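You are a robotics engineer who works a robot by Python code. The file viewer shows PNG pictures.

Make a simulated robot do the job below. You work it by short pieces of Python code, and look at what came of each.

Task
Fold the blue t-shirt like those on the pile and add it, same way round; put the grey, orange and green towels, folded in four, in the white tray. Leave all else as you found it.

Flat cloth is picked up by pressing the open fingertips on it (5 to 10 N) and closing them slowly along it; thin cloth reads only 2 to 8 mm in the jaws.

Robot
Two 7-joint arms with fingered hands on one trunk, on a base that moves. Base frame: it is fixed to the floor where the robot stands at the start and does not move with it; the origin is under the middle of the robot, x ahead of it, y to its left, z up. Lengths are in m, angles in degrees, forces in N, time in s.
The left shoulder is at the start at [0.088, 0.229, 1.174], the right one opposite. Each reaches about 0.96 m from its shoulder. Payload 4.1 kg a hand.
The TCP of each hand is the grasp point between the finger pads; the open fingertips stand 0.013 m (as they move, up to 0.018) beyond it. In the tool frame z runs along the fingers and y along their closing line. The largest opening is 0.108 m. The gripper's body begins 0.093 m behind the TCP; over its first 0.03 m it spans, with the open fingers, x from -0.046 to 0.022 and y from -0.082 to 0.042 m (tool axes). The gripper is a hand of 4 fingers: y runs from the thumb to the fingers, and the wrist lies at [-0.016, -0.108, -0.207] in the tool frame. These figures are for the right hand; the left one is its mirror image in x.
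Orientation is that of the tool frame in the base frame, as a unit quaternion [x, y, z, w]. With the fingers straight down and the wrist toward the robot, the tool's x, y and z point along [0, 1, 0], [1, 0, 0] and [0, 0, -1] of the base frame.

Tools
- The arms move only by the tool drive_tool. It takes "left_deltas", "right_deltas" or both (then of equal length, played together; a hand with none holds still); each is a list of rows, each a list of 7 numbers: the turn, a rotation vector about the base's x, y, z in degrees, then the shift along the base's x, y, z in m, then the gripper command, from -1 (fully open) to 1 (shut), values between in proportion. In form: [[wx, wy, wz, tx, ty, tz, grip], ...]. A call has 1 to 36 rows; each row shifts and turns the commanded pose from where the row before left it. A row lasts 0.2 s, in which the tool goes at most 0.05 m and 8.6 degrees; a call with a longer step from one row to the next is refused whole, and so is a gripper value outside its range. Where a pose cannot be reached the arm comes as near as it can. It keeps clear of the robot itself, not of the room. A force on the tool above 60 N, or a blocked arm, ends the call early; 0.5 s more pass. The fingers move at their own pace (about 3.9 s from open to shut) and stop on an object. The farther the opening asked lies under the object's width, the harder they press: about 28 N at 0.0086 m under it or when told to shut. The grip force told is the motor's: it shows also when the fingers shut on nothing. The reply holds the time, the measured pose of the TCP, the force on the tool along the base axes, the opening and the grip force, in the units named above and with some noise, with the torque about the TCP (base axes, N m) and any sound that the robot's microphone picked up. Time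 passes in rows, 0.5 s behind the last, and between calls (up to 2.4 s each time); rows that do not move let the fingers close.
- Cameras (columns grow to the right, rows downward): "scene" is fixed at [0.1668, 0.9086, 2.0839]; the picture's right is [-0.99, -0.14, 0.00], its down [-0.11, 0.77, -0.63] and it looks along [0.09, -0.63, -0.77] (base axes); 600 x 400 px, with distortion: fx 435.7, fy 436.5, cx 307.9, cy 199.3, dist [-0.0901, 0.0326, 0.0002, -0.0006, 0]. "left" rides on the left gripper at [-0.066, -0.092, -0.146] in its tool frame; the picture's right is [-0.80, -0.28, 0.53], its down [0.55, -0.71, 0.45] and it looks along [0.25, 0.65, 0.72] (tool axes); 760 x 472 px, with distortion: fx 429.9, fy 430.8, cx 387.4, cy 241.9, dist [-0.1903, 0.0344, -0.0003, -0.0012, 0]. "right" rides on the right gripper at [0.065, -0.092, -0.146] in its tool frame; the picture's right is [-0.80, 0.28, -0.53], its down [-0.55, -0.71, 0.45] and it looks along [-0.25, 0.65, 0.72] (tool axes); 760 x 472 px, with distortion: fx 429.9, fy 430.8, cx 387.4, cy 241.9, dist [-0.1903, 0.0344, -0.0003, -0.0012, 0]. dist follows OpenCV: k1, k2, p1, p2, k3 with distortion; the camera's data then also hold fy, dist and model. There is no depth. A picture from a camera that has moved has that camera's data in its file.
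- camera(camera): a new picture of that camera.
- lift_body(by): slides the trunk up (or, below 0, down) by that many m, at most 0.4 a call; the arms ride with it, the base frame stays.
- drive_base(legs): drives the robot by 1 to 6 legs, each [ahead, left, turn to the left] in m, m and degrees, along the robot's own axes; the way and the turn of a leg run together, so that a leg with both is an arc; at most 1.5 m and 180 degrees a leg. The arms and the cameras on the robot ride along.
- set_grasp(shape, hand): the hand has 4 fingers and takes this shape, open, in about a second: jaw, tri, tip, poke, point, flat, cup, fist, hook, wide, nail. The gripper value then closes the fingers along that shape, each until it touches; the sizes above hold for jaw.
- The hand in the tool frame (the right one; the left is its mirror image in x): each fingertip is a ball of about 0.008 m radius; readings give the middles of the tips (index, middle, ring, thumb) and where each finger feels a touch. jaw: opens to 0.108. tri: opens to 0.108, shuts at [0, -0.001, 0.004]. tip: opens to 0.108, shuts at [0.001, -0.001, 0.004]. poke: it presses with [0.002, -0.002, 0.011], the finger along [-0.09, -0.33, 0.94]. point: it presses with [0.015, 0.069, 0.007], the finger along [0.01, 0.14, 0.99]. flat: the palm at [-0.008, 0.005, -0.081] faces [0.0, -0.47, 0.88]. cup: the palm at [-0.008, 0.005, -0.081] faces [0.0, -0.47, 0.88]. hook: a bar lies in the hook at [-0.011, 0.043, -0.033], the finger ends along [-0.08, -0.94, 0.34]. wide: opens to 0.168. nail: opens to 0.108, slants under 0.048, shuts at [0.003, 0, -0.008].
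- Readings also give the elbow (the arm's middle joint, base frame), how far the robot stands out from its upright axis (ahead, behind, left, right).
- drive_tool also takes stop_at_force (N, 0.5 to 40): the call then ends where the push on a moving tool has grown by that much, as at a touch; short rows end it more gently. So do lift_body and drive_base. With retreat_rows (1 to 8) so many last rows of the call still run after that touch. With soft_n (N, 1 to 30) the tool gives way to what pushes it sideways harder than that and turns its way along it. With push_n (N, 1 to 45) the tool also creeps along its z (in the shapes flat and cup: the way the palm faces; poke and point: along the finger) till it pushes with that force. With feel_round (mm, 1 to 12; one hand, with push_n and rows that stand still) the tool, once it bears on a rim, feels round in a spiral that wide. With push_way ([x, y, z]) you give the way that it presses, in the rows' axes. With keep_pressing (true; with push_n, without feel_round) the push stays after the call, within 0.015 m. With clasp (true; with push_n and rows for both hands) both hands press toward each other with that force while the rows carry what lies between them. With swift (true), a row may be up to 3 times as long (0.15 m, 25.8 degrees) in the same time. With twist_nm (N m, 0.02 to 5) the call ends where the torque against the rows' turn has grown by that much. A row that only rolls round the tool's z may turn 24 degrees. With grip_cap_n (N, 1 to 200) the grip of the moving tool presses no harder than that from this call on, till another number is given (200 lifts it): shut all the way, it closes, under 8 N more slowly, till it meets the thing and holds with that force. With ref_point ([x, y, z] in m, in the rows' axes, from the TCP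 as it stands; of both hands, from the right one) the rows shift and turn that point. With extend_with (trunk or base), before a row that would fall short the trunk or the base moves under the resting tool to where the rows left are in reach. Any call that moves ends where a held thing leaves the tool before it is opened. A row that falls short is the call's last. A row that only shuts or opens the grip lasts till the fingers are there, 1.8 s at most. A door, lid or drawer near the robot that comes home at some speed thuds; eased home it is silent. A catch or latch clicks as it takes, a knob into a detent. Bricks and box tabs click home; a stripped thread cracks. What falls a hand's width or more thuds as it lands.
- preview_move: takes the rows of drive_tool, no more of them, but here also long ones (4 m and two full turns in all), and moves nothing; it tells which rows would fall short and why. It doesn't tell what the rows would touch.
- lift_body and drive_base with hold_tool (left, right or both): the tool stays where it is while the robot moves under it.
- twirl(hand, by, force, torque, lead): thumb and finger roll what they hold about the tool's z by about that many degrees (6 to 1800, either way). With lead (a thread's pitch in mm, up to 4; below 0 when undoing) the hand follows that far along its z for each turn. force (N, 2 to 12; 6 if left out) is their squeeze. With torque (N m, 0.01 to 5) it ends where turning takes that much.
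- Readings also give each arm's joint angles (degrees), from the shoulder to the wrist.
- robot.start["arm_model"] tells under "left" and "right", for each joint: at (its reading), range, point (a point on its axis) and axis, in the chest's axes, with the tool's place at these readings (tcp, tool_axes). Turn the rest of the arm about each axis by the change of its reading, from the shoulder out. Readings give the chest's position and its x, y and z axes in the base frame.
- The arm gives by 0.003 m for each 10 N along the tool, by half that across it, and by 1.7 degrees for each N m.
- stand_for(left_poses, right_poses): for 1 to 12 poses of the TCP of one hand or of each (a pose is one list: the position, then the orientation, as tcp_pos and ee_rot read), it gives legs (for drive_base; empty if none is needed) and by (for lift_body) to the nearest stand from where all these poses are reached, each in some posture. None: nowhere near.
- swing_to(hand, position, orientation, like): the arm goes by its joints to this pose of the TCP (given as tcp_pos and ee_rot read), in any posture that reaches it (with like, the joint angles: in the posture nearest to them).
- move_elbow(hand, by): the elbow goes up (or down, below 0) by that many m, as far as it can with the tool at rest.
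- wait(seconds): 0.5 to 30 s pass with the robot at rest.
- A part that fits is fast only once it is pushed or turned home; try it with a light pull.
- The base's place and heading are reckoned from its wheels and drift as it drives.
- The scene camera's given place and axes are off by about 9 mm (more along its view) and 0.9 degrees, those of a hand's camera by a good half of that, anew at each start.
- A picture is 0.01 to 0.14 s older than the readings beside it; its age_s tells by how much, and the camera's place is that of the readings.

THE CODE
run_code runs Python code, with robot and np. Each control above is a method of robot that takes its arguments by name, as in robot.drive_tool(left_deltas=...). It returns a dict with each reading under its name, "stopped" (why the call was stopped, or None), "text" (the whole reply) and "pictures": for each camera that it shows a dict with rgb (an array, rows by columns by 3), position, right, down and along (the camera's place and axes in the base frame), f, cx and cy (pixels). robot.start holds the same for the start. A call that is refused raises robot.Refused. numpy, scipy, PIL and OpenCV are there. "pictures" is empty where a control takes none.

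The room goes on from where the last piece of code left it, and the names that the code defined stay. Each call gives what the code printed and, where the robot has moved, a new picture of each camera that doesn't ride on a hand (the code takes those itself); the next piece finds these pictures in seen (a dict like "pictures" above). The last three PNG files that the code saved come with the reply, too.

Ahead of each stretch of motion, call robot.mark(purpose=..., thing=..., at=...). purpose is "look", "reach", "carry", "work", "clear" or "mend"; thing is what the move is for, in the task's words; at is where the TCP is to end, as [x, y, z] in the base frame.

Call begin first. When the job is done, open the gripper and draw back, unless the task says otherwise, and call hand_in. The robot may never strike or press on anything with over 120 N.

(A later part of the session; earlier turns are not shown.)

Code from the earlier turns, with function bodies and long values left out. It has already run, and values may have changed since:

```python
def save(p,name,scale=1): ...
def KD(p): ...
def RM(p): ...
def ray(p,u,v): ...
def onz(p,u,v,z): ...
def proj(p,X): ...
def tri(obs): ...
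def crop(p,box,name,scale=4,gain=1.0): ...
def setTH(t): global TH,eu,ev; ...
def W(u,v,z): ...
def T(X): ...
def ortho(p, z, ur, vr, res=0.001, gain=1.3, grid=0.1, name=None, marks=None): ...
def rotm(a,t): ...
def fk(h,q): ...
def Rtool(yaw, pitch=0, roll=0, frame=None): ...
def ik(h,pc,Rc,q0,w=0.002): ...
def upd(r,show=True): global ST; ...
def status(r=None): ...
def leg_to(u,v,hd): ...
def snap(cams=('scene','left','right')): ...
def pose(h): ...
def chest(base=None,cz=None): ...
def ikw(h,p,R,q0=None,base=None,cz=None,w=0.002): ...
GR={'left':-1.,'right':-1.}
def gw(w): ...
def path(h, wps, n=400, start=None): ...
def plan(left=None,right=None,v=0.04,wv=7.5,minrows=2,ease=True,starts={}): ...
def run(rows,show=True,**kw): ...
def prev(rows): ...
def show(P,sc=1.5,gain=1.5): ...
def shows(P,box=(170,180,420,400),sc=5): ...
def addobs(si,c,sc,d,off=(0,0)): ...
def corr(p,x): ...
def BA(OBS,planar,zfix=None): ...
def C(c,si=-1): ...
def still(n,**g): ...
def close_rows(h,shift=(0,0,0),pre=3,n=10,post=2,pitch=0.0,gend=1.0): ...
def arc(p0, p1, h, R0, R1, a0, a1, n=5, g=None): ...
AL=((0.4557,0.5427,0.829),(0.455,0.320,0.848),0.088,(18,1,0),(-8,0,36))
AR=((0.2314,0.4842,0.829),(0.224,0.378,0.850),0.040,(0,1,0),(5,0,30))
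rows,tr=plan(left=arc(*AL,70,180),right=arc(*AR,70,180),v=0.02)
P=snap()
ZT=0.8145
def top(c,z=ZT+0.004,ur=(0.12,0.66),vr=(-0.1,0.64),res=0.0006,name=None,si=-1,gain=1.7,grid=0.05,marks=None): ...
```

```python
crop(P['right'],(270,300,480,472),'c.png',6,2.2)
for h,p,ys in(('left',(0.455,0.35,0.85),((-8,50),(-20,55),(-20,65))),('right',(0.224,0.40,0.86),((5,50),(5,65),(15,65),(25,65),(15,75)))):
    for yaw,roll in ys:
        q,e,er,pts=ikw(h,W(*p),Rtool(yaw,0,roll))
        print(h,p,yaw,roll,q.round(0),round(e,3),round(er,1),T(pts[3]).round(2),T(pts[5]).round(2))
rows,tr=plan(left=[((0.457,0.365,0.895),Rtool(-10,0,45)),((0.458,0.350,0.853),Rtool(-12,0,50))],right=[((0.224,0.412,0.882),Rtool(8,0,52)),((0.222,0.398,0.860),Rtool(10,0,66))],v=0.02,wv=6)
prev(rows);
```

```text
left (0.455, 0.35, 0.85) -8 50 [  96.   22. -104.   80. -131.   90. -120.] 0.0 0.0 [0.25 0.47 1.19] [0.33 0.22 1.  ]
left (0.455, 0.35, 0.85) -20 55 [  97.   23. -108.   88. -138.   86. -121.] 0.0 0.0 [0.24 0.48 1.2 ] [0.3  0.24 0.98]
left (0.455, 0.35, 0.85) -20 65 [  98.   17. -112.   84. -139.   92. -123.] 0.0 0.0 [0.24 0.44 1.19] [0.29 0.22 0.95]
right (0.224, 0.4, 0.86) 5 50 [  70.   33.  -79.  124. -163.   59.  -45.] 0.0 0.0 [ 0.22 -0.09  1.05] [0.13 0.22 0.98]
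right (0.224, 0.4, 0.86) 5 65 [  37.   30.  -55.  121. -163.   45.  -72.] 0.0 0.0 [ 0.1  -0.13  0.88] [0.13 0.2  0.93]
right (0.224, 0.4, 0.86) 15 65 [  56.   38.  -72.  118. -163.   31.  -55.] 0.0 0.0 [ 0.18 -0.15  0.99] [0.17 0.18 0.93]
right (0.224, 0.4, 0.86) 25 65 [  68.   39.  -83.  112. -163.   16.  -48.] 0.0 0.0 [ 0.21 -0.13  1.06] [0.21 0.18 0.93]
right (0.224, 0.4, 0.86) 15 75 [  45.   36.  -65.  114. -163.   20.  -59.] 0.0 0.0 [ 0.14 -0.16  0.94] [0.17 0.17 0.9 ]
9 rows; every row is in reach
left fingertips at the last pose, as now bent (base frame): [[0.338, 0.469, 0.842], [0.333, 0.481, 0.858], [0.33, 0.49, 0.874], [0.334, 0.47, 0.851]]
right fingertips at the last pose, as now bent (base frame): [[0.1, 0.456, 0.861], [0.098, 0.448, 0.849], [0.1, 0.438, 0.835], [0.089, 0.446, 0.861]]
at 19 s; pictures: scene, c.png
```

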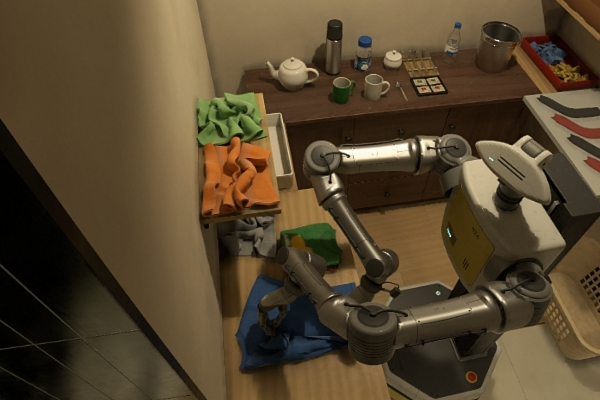

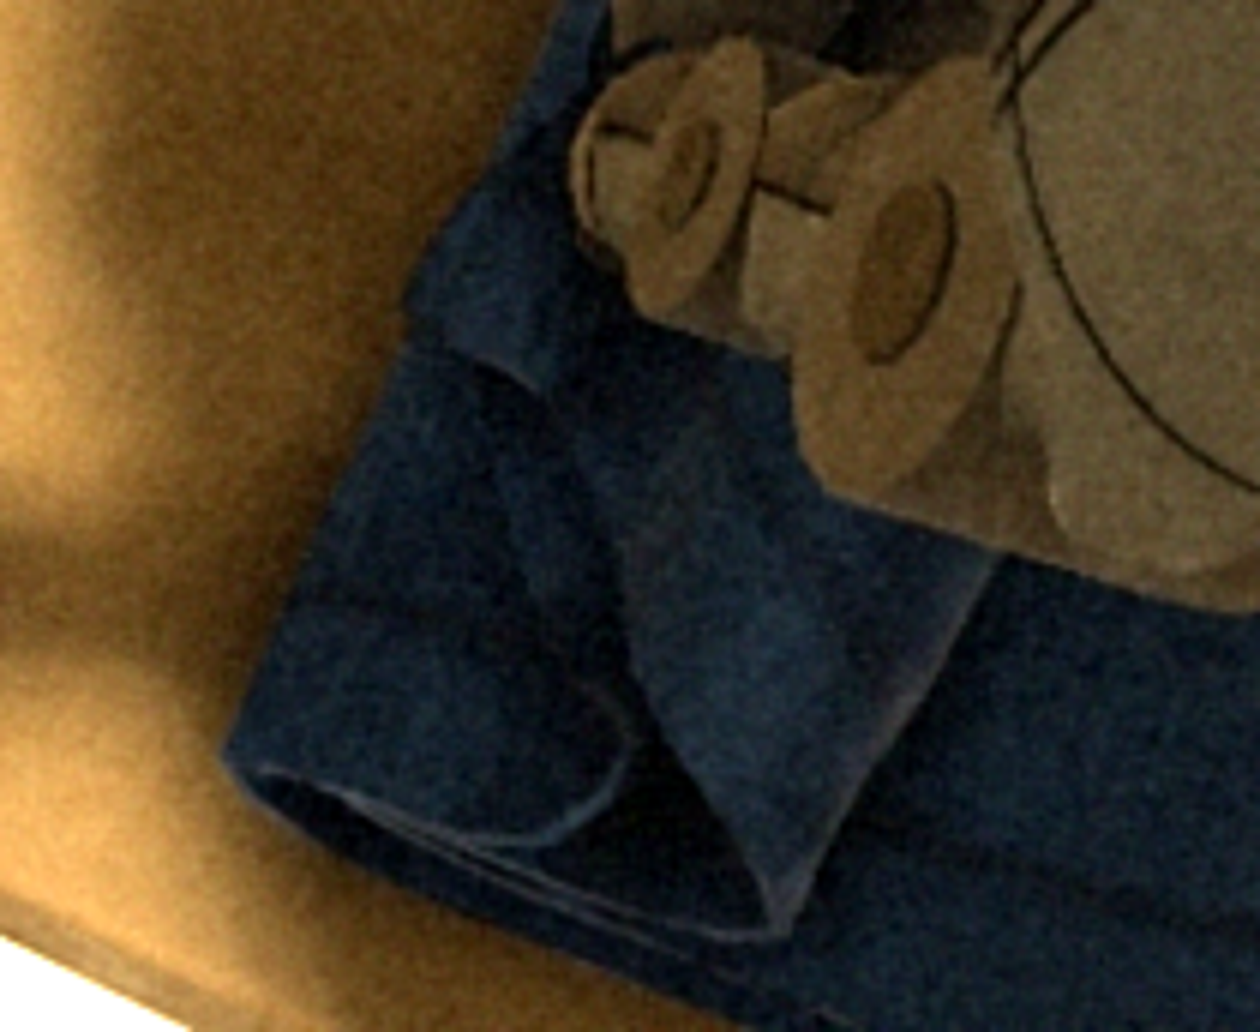

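```python
robot.mark(purpose='work',thing='blue t-shirt',at=W(0.458,0.35,0.853).tolist())
rows,tr=plan(left=[((0.457,0.385,0.905),Rtool(-10,0,44)),((0.458,0.348,0.853),Rtool(-12,0,50))],right=[((0.226,0.428,0.888),Rtool(8,0,50)),((0.222,0.402,0.858),Rtool(12,0,64))],v=0.02,wv=6)
r=run(rows)
P=snap();show(P);top('scene');
```

```text
t=21.9 stopped=None
 L uvz=[0.4579 0.3481 0.8532] w=0.0000 gf=27.8 F=[-0.4  0.8 -0.3] q=[  96   24 -104   83 -132   88 -121] elb=[0.24 0.48 1.2 ]
 R uvz=[0.2228 0.4011 0.8575] w=0.0045 gf=28.0 F=[-1.4  2.1  5.5] q=[  52   36  -68  120 -164   36  -58] elb=[ 0.16 -0.14  0.97]
 base uv=[-0.229  0.242] hd=18.6 chest z=1.141
snap 7
at 22 s; pictures: scene, l.png, r.png, top_scene.png
```

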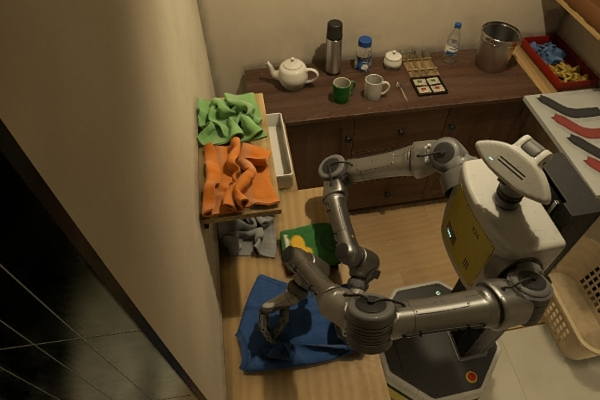

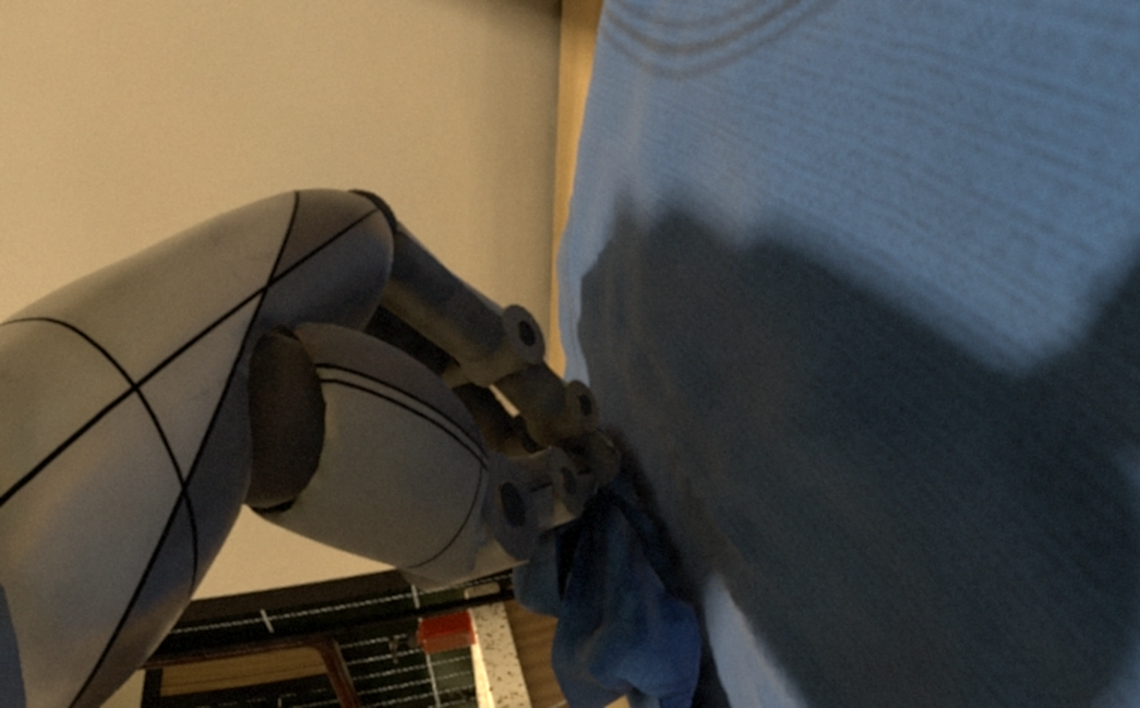

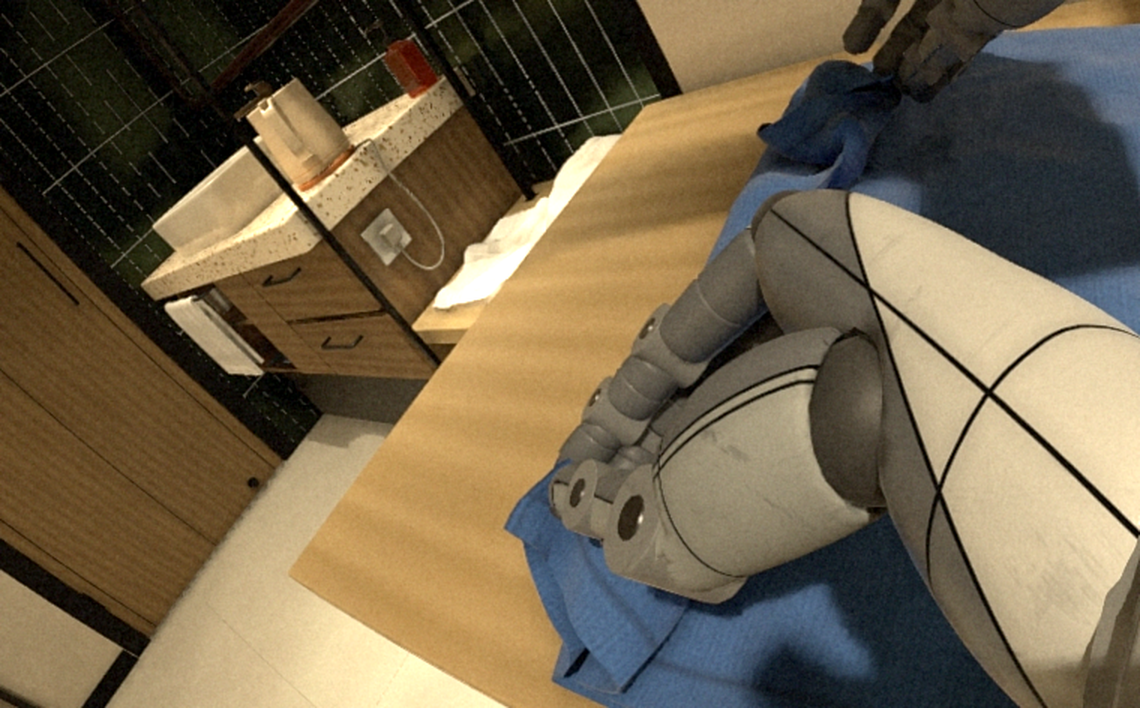

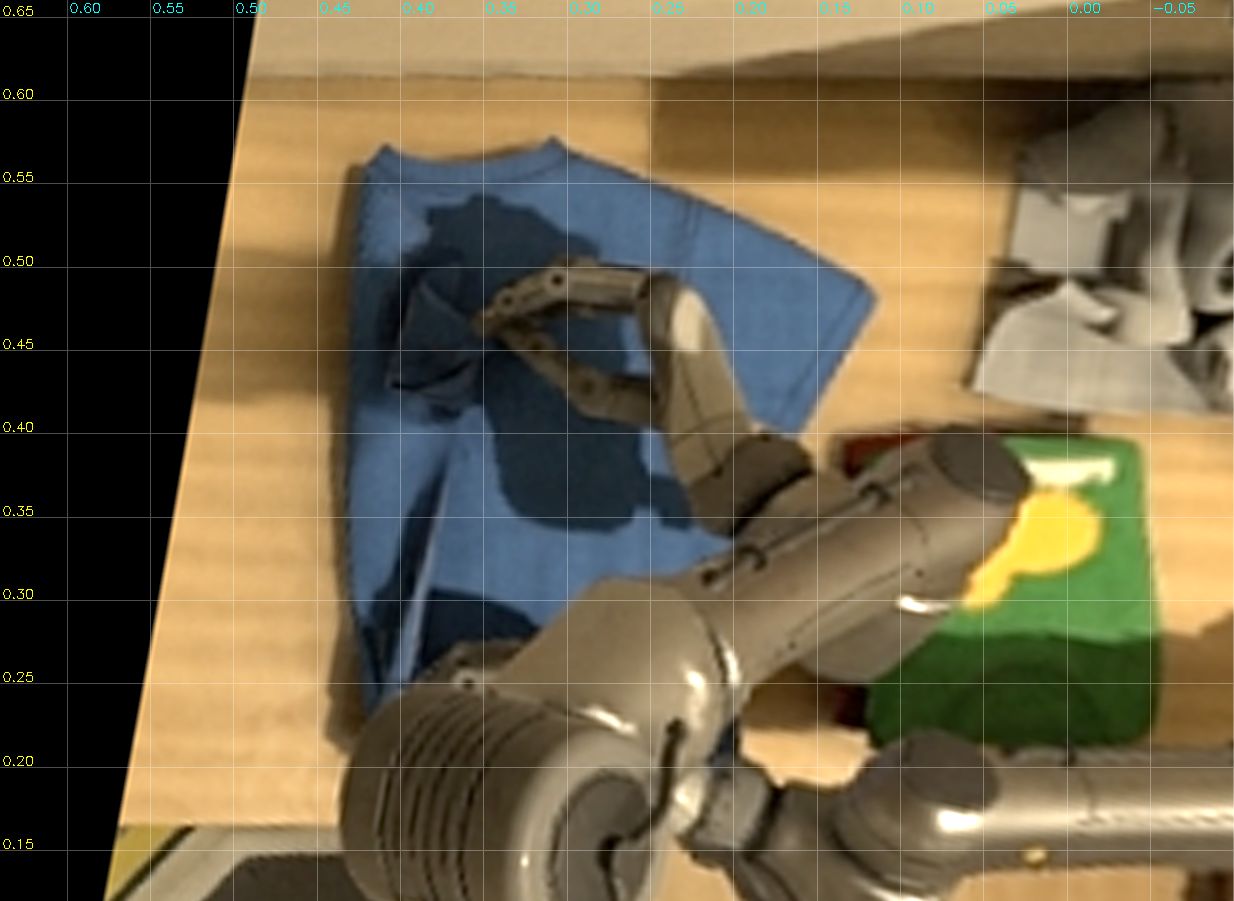

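```python
robot.mark(purpose='clear',thing='blue t-shirt',at=W(0.40,0.36,0.96).tolist())
def open_rows(h,w=0.04,shift=(0,0,0),n=6):
    d=W(*shift)/n;g=gw(w)
    return [[0,0,0]+list(d)+[g] for i in range(n)]
r=run(dict(left_deltas=open_rows('left',0.042,(0,-0.012,0.002)),right_deltas=open_rows('right',0.042,(0,-0.015,0.004))))
rows,tr=plan(left=[((0.455,0.315,0.885),Rtool(-10,0,42)),((0.40,0.36,0.97),Rtool(-5,0,10))],right=[((0.222,0.345,0.885),Rtool(10,0,52)),((0.25,0.17,0.97),Rtool(5,0,10))],v=0.04,wv=7)
r=run(rows)
P=snap();top('scene');show(P)
```

```text
t=23.8 stopped=None
 L uvz=[0.4579 0.3355 0.8545] w=0.0436 gf=0.1 F=[0.3 1.2 1. ] q=[  97   22 -103   82 -132   88 -121] elb=[0.24 0.47 1.2 ]
 R uvz=[0.2228 0.3857 0.8622] w=0.0423 gf=0.1 F=[-2.   2.9  1.1] q=[  46   37  -62  120 -156   36  -70] elb=[ 0.14 -0.16  0.94]
 base uv=[-0.229  0.242] hd=18.6 chest z=1.141
t=26.3 stopped=None
 L uvz=[0.3995 0.3613 0.9709] w=0.0436 gf=0.1 F=[ 0.7  0.7 -0.7] q=[  97   52  -85  104 -115   75 -111] elb=[0.19 0.66 1.26]
 R uvz=[0.2506 0.1708 0.9699] w=0.0421 gf=0.2 F=[-1.2  1.1 -1.1] q=[  76   58  -58  133 -119   85  -90] elb=[ 0.17 -0.22  1.17]
 base uv=[-0.229  0.242] hd=18.6 chest z=1.141
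snap 8
at 26 s; pictures: scene, top_scene.png, l.png, r.png
```

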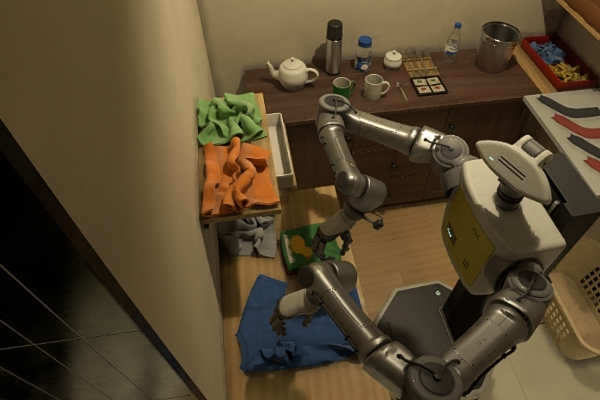

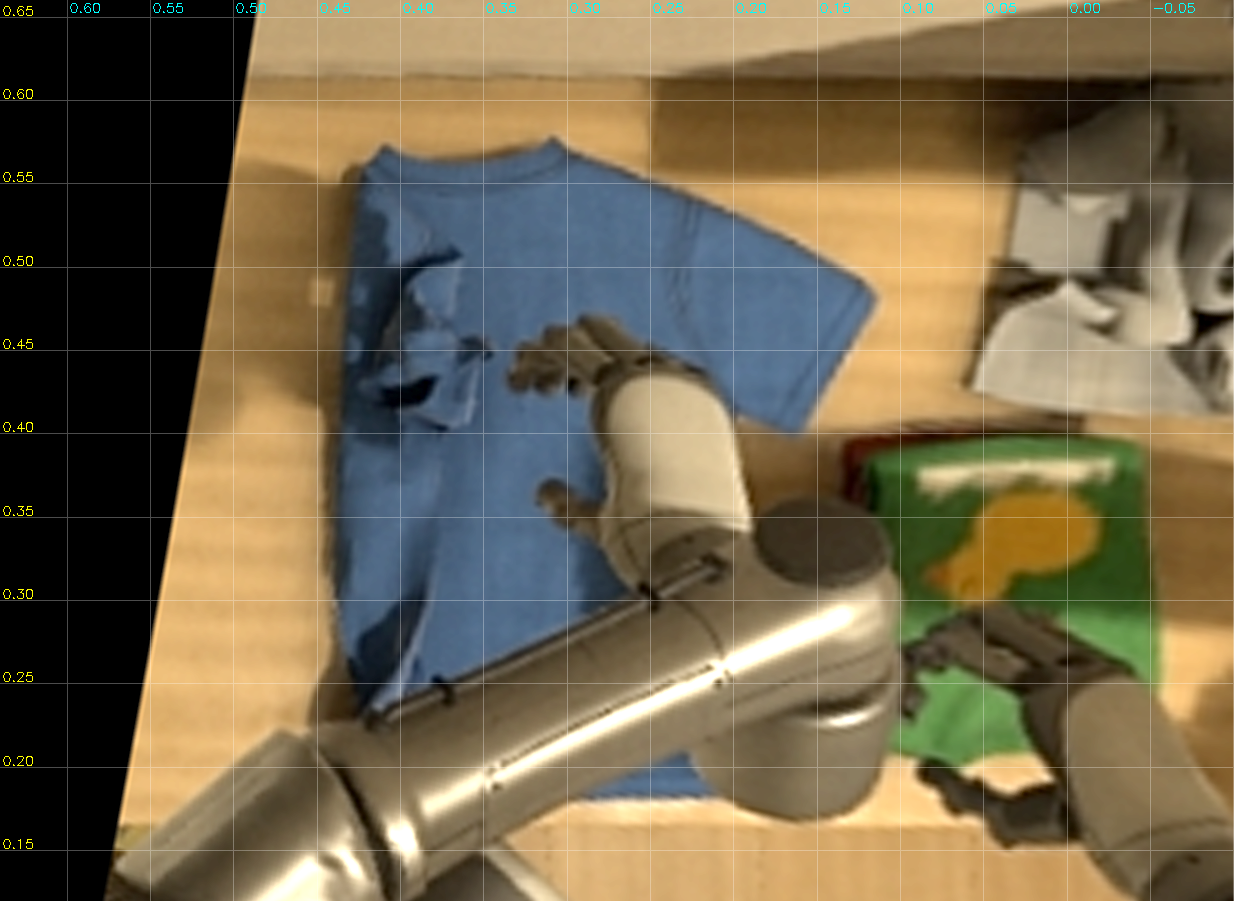

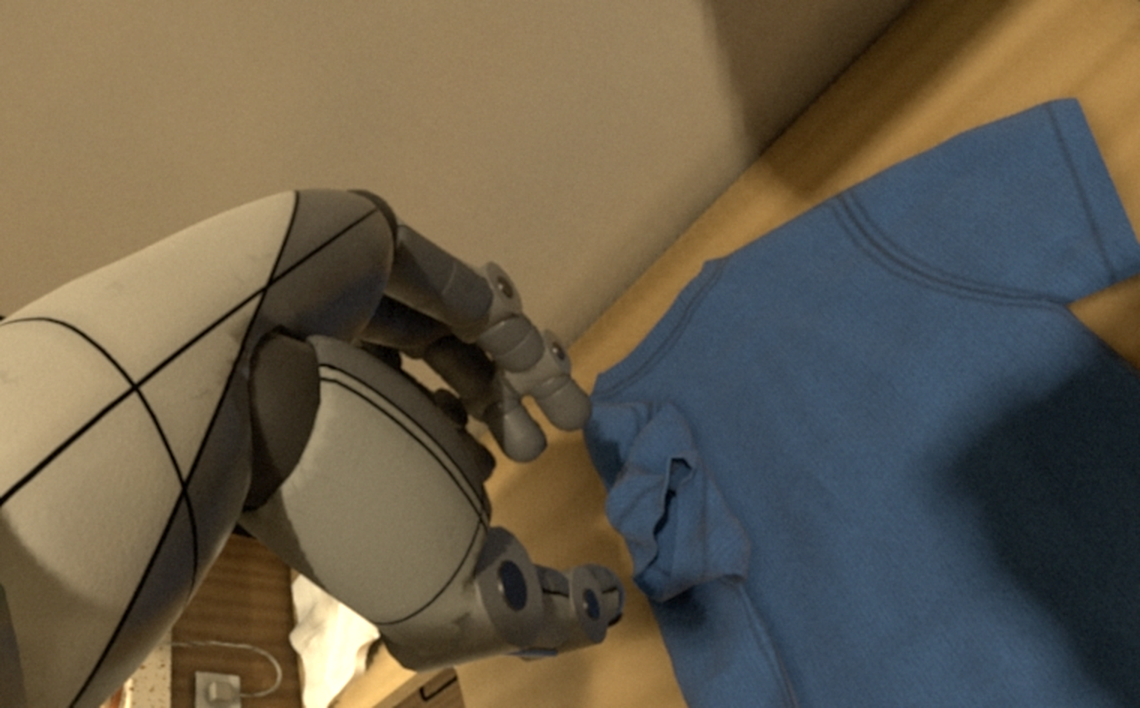

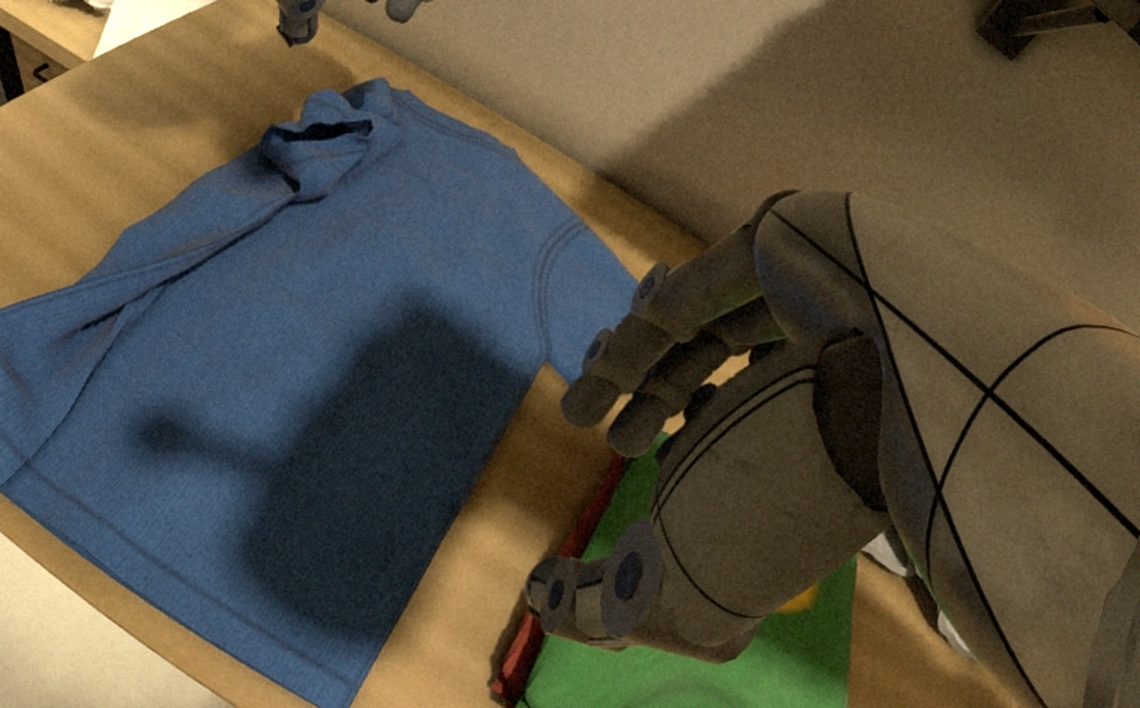

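```python
status()
top('right',ur=(0.14,0.62),vr=(0.1,0.56),res=0.0005,gain=2.0);top('left',ur=(0.3,0.62),vr=(0.1,0.56),res=0.0004,gain=2.0)
crop(P['right'],(0,30,300,350),'c.png',4,2.0)
```

```text
t=26.3 stopped=None
 L uvz=[0.3995 0.3613 0.9709] w=0.0436 gf=0.1 F=[ 0.7  0.7 -0.7] q=[  97   52  -85  104 -115   75 -111] elb=[0.19 0.66 1.26]
 R uvz=[0.2506 0.1708 0.9699] w=0.0421 gf=0.2 F=[-1.2  1.1 -1.1] q=[  76   58  -58  133 -119   85  -90] elb=[ 0.17 -0.22  1.17]
 base uv=[-0.229  0.242] hd=18.6 chest z=1.141
at 26 s; pictures: top_right.png, top_left.png, c.png
```

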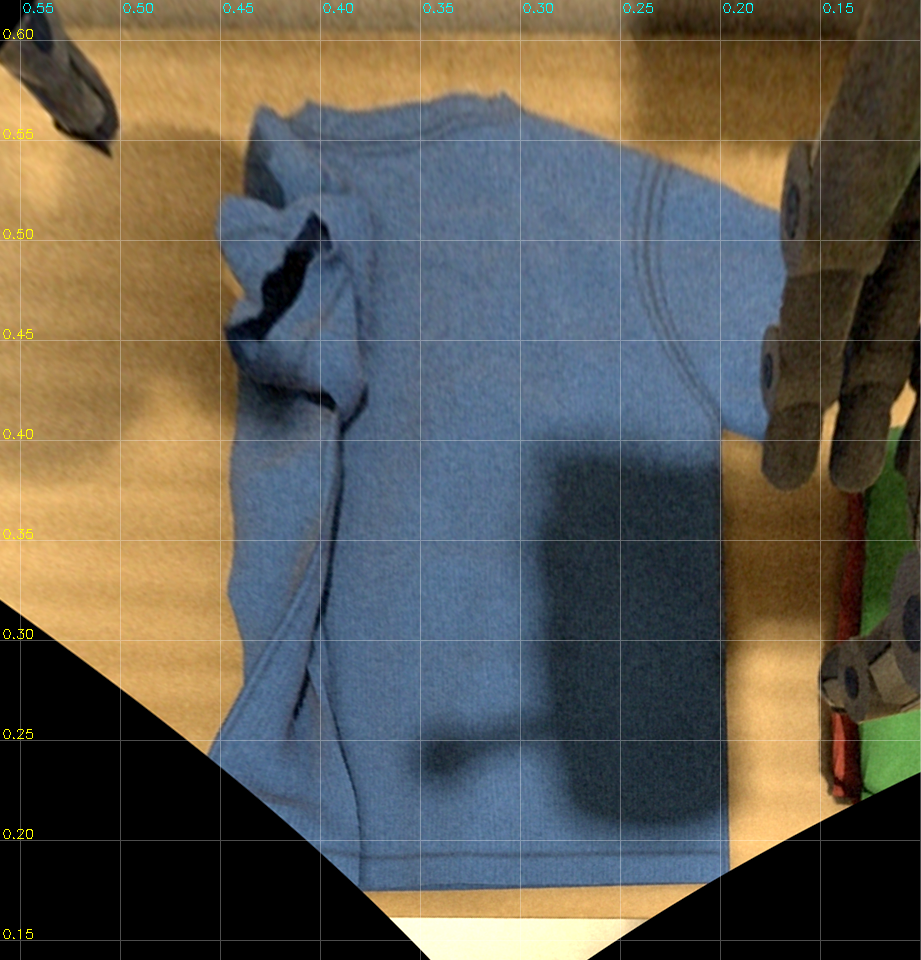

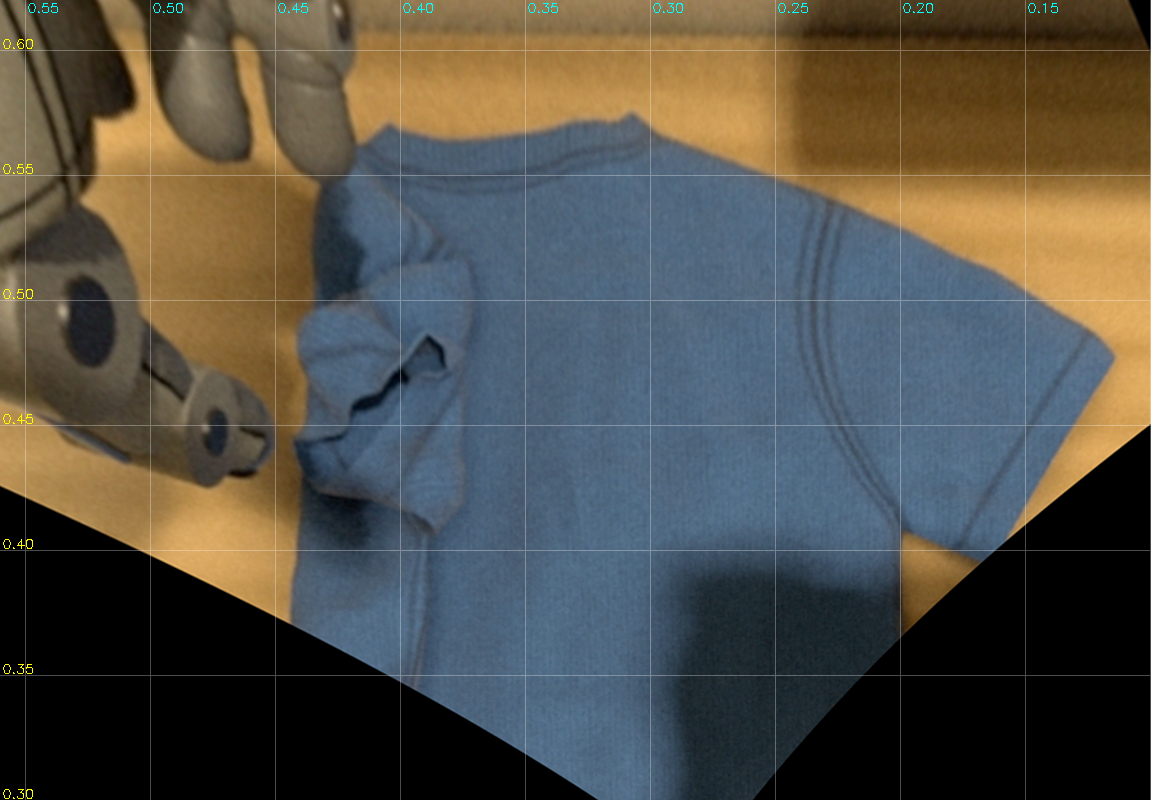

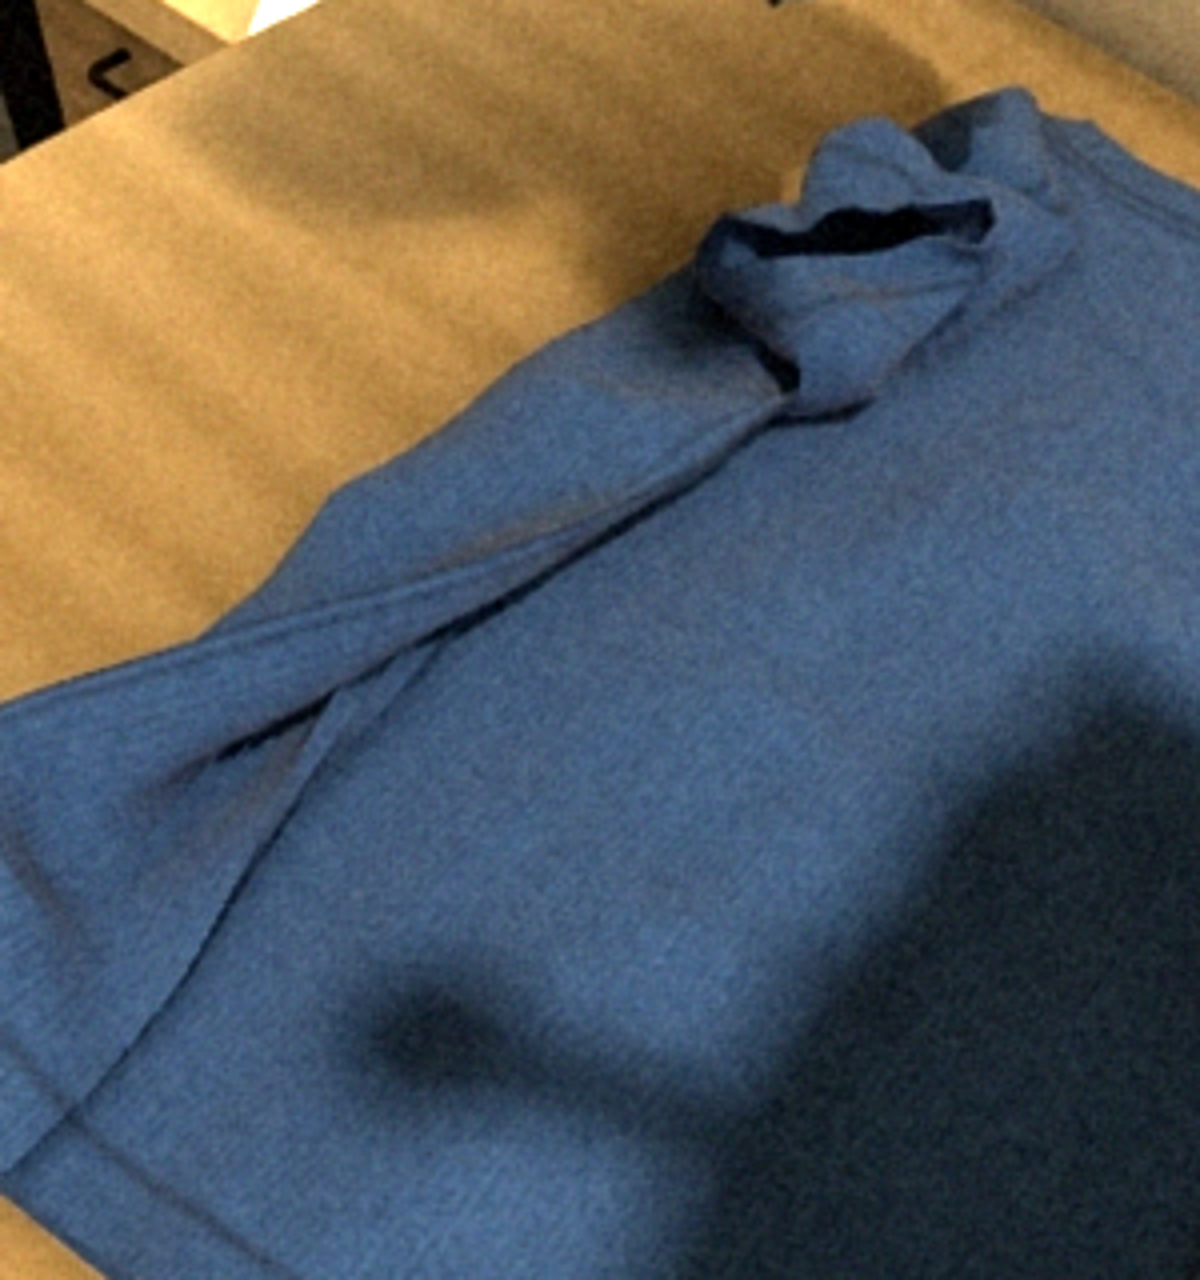

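```python
def tr2(si,sc=1.5,**o):
    m=dict(L='left',R='right',S='scene')
    X,e=tri([(C(m[c],si),(uv[0]+.5)/(sc if c!='S' else 1)-.5,(uv[1]+.5)/(sc if c!='S' else 1)-.5) for c,uv in o.items()]);print(T(X).round(4),e);return T(X)
tr2(-1,L=(676,457),R=(370,122));tr2(-1,L=(636,578),R=(266,133));tr2(-1,L=(744,578),R=(300,199));tr2(-1,L=(608,505),R=(325,92))
crop(P['scene'],(225,320,385,400),'s.png',8,1.6)
```

```text
[0.4499 0.3666 0.8714] [0.0009, 0.0009]
[0.4379 0.4359 0.8279] [0.001, 0.001]
[0.404  0.3817 0.8282] [0.0011, 0.0011]
[0.4581 0.4092 0.8667] [0.0007, 0.0007]
at 26 s; pictures: s.png
```

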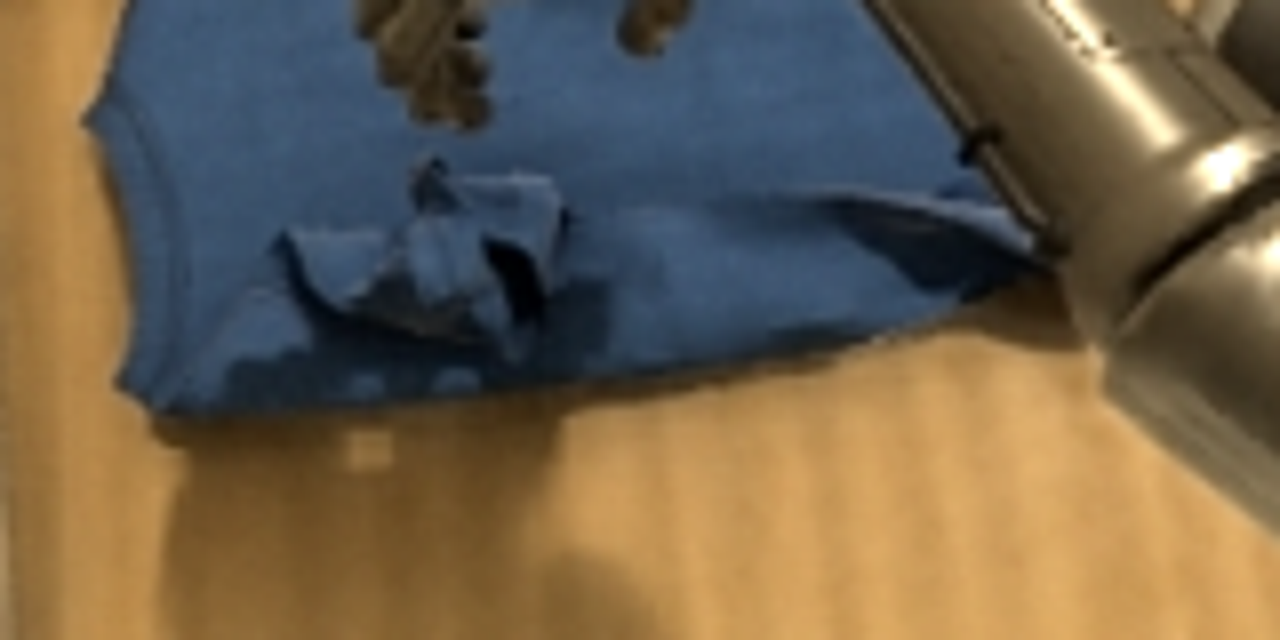

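```python
robot.mark(purpose='mend',thing='blue t-shirt',at=W(0.46,0.29,0.838).tolist())
rows,tr=plan(left=[((0.445,0.45,0.93),Rtool(0,1,12)),((0.459,0.465,0.872),Rtool(0,1,18))],right=[((0.24,0.10,0.975),Rtool(3,0,5)),((0.24,0.03,0.98),Rtool(0,0,0))],v=0.04)
rows2,tr2_=plan(left=[((0.459,0.41,0.858),Rtool(0,1,20)),((0.459,0.365,0.843),Rtool(0,1,20)),((0.459,0.33,0.838),Rtool(0,1,20)),((0.459,0.29,0.837),Rtool(0,1,20)),((0.44,0.275,0.87),Rtool(0,1,18)),((0.36,0.36,0.95),Rtool(0,1,12))],v=0.025,
   starts=dict(left=(tr['left'][0][-1],tr['left'][1][-1],GR['left'])))
def cat(*rs):
    hs=sorted({k for r in rs for k in r});out={k:[] for k in hs};g={k:GR[k.split('_')[0]] for k in hs}
    for r in rs:
        n=len(next(iter(r.values())))
        for k in hs:
            v=r.get(k) or [[0,0,0,0,0,0,g[k]] for _ in range(n)]
            out[k]+=v;g[k]=v[-1][6]
    return out
rows=cat(rows,rows2);print(len(rows['left_deltas']))
r=run(rows)
P=snap();top('scene');show(P)
```

```text
24
t=31.4 stopped=None
 L uvz=[0.3595 0.359  0.9496] w=0.0436 gf=0.1 F=[-1.4 -0.8 -0.1] q=[  95   50  -84  112 -120   84 -100] elb=[0.19 0.65 1.25]
 R uvz=[0.2392 0.0291 0.9795] w=0.0421 gf=0.0 F=[-0.1  0.8 -0.4] q=[  73   80  -57  138 -113   83 -102] elb=[ 0.07 -0.31  1.21]
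 base uv=[-0.229  0.242] hd=18.6 chest z=1.141
snap 9
at 31 s; pictures: scene, top_scene.png, l.png, r.png
```

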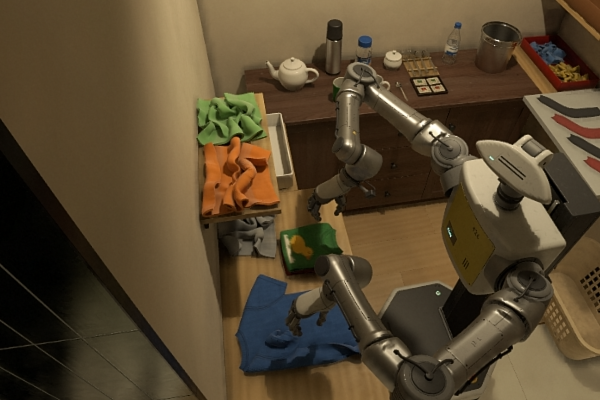

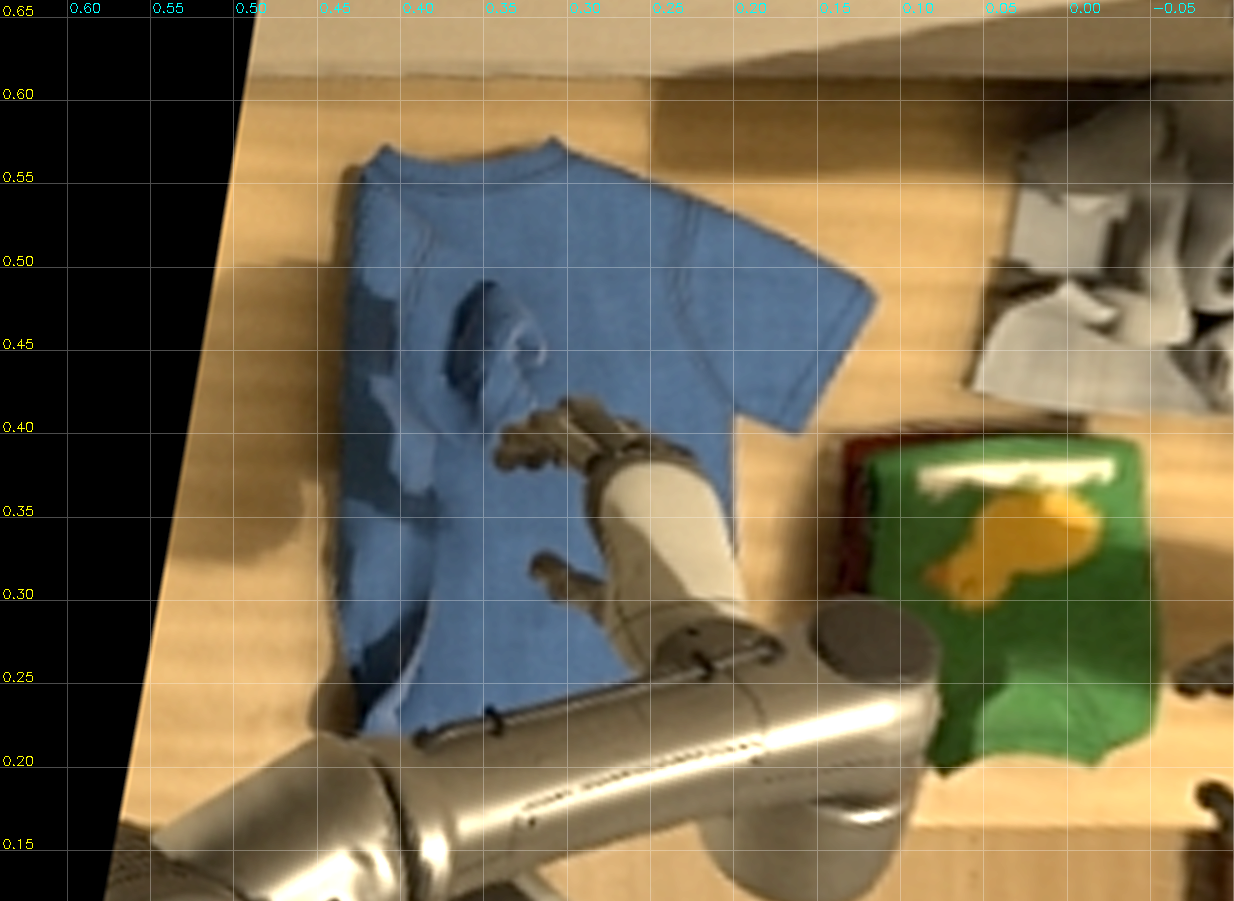

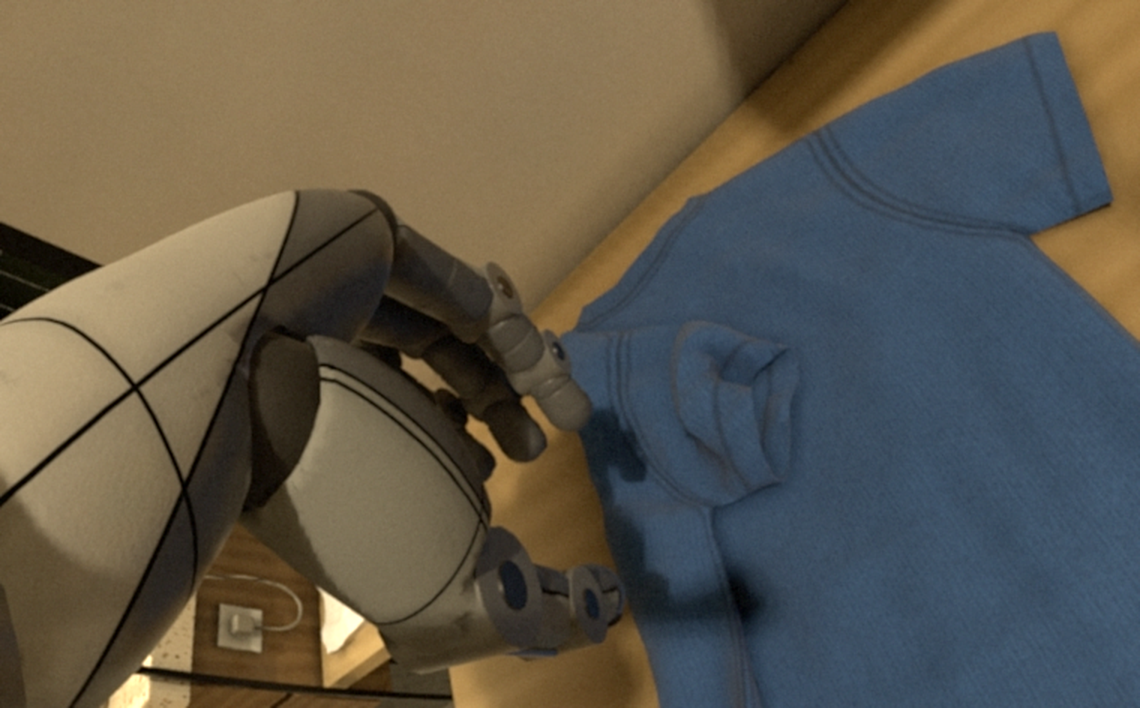

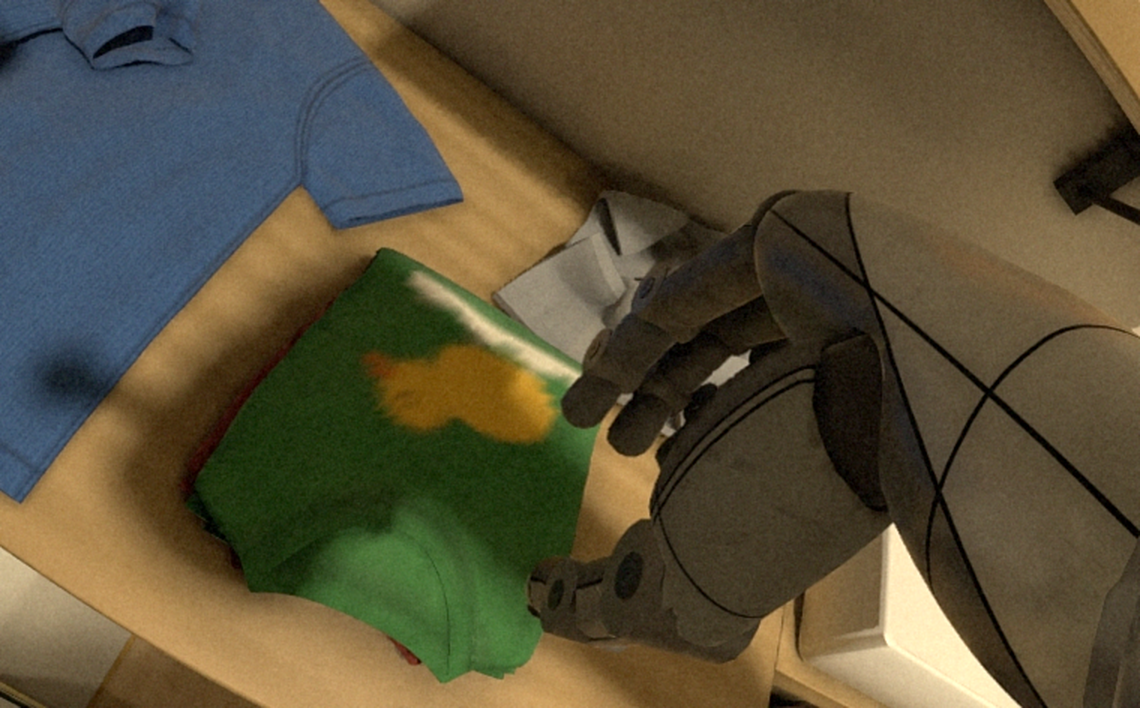

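```python
top('left',ur=(0.35,0.6),vr=(0.25,0.47),res=0.0003,gain=2.2)
crop(P['right'],(0,0,160,70),'c.png',8,2.0)
top('right',z=0.85,ur=(0.14,0.45),vr=(-0.1,0.25),res=0.0004,gain=2.0)
# pile points: right hand camera now, and scene camera earlier
def tr3(*obs):
    X,e=tri([(C(c,si),u,v) for c,si,u,v in obs]);print(T(X).round(4),e);return T(X)
def sp(u,v,sc=5,off=(170,180)): return ((u+.5)/sc-.5+off[0],(v+.5)/sc-.5+off[1])
tr3(('right',9,445/1.5,684/1.5),('scene',2,*sp(830,250)))
tr3(('right',9,250/1.5,590/1.5),('scene',2,*sp(865,358)))
tr3(('right',9,363/1.5,356/1.5),('scene',2,*sp(694,400)),('right',1,310/1.5,661/1.5))
tr3(('right',9,410/1.5,274/1.5),('scene',2,*sp(612,417)),('right',1,335/1.5,600/1.5))
```

```text
[ 0.2013 -0.0029  0.8361] [0.0021, 0.0021]
[0.1969 0.0911 0.8434] [0.0022, 0.0022]
[0.315  0.1051 0.8463] [0.0013, 0.0025, 0.0017]
[0.3727 0.1111 0.8499] [0.0015, 0.0016, 0.0019]
at 31 s; pictures: top_left.png, c.png, top_right.png
```

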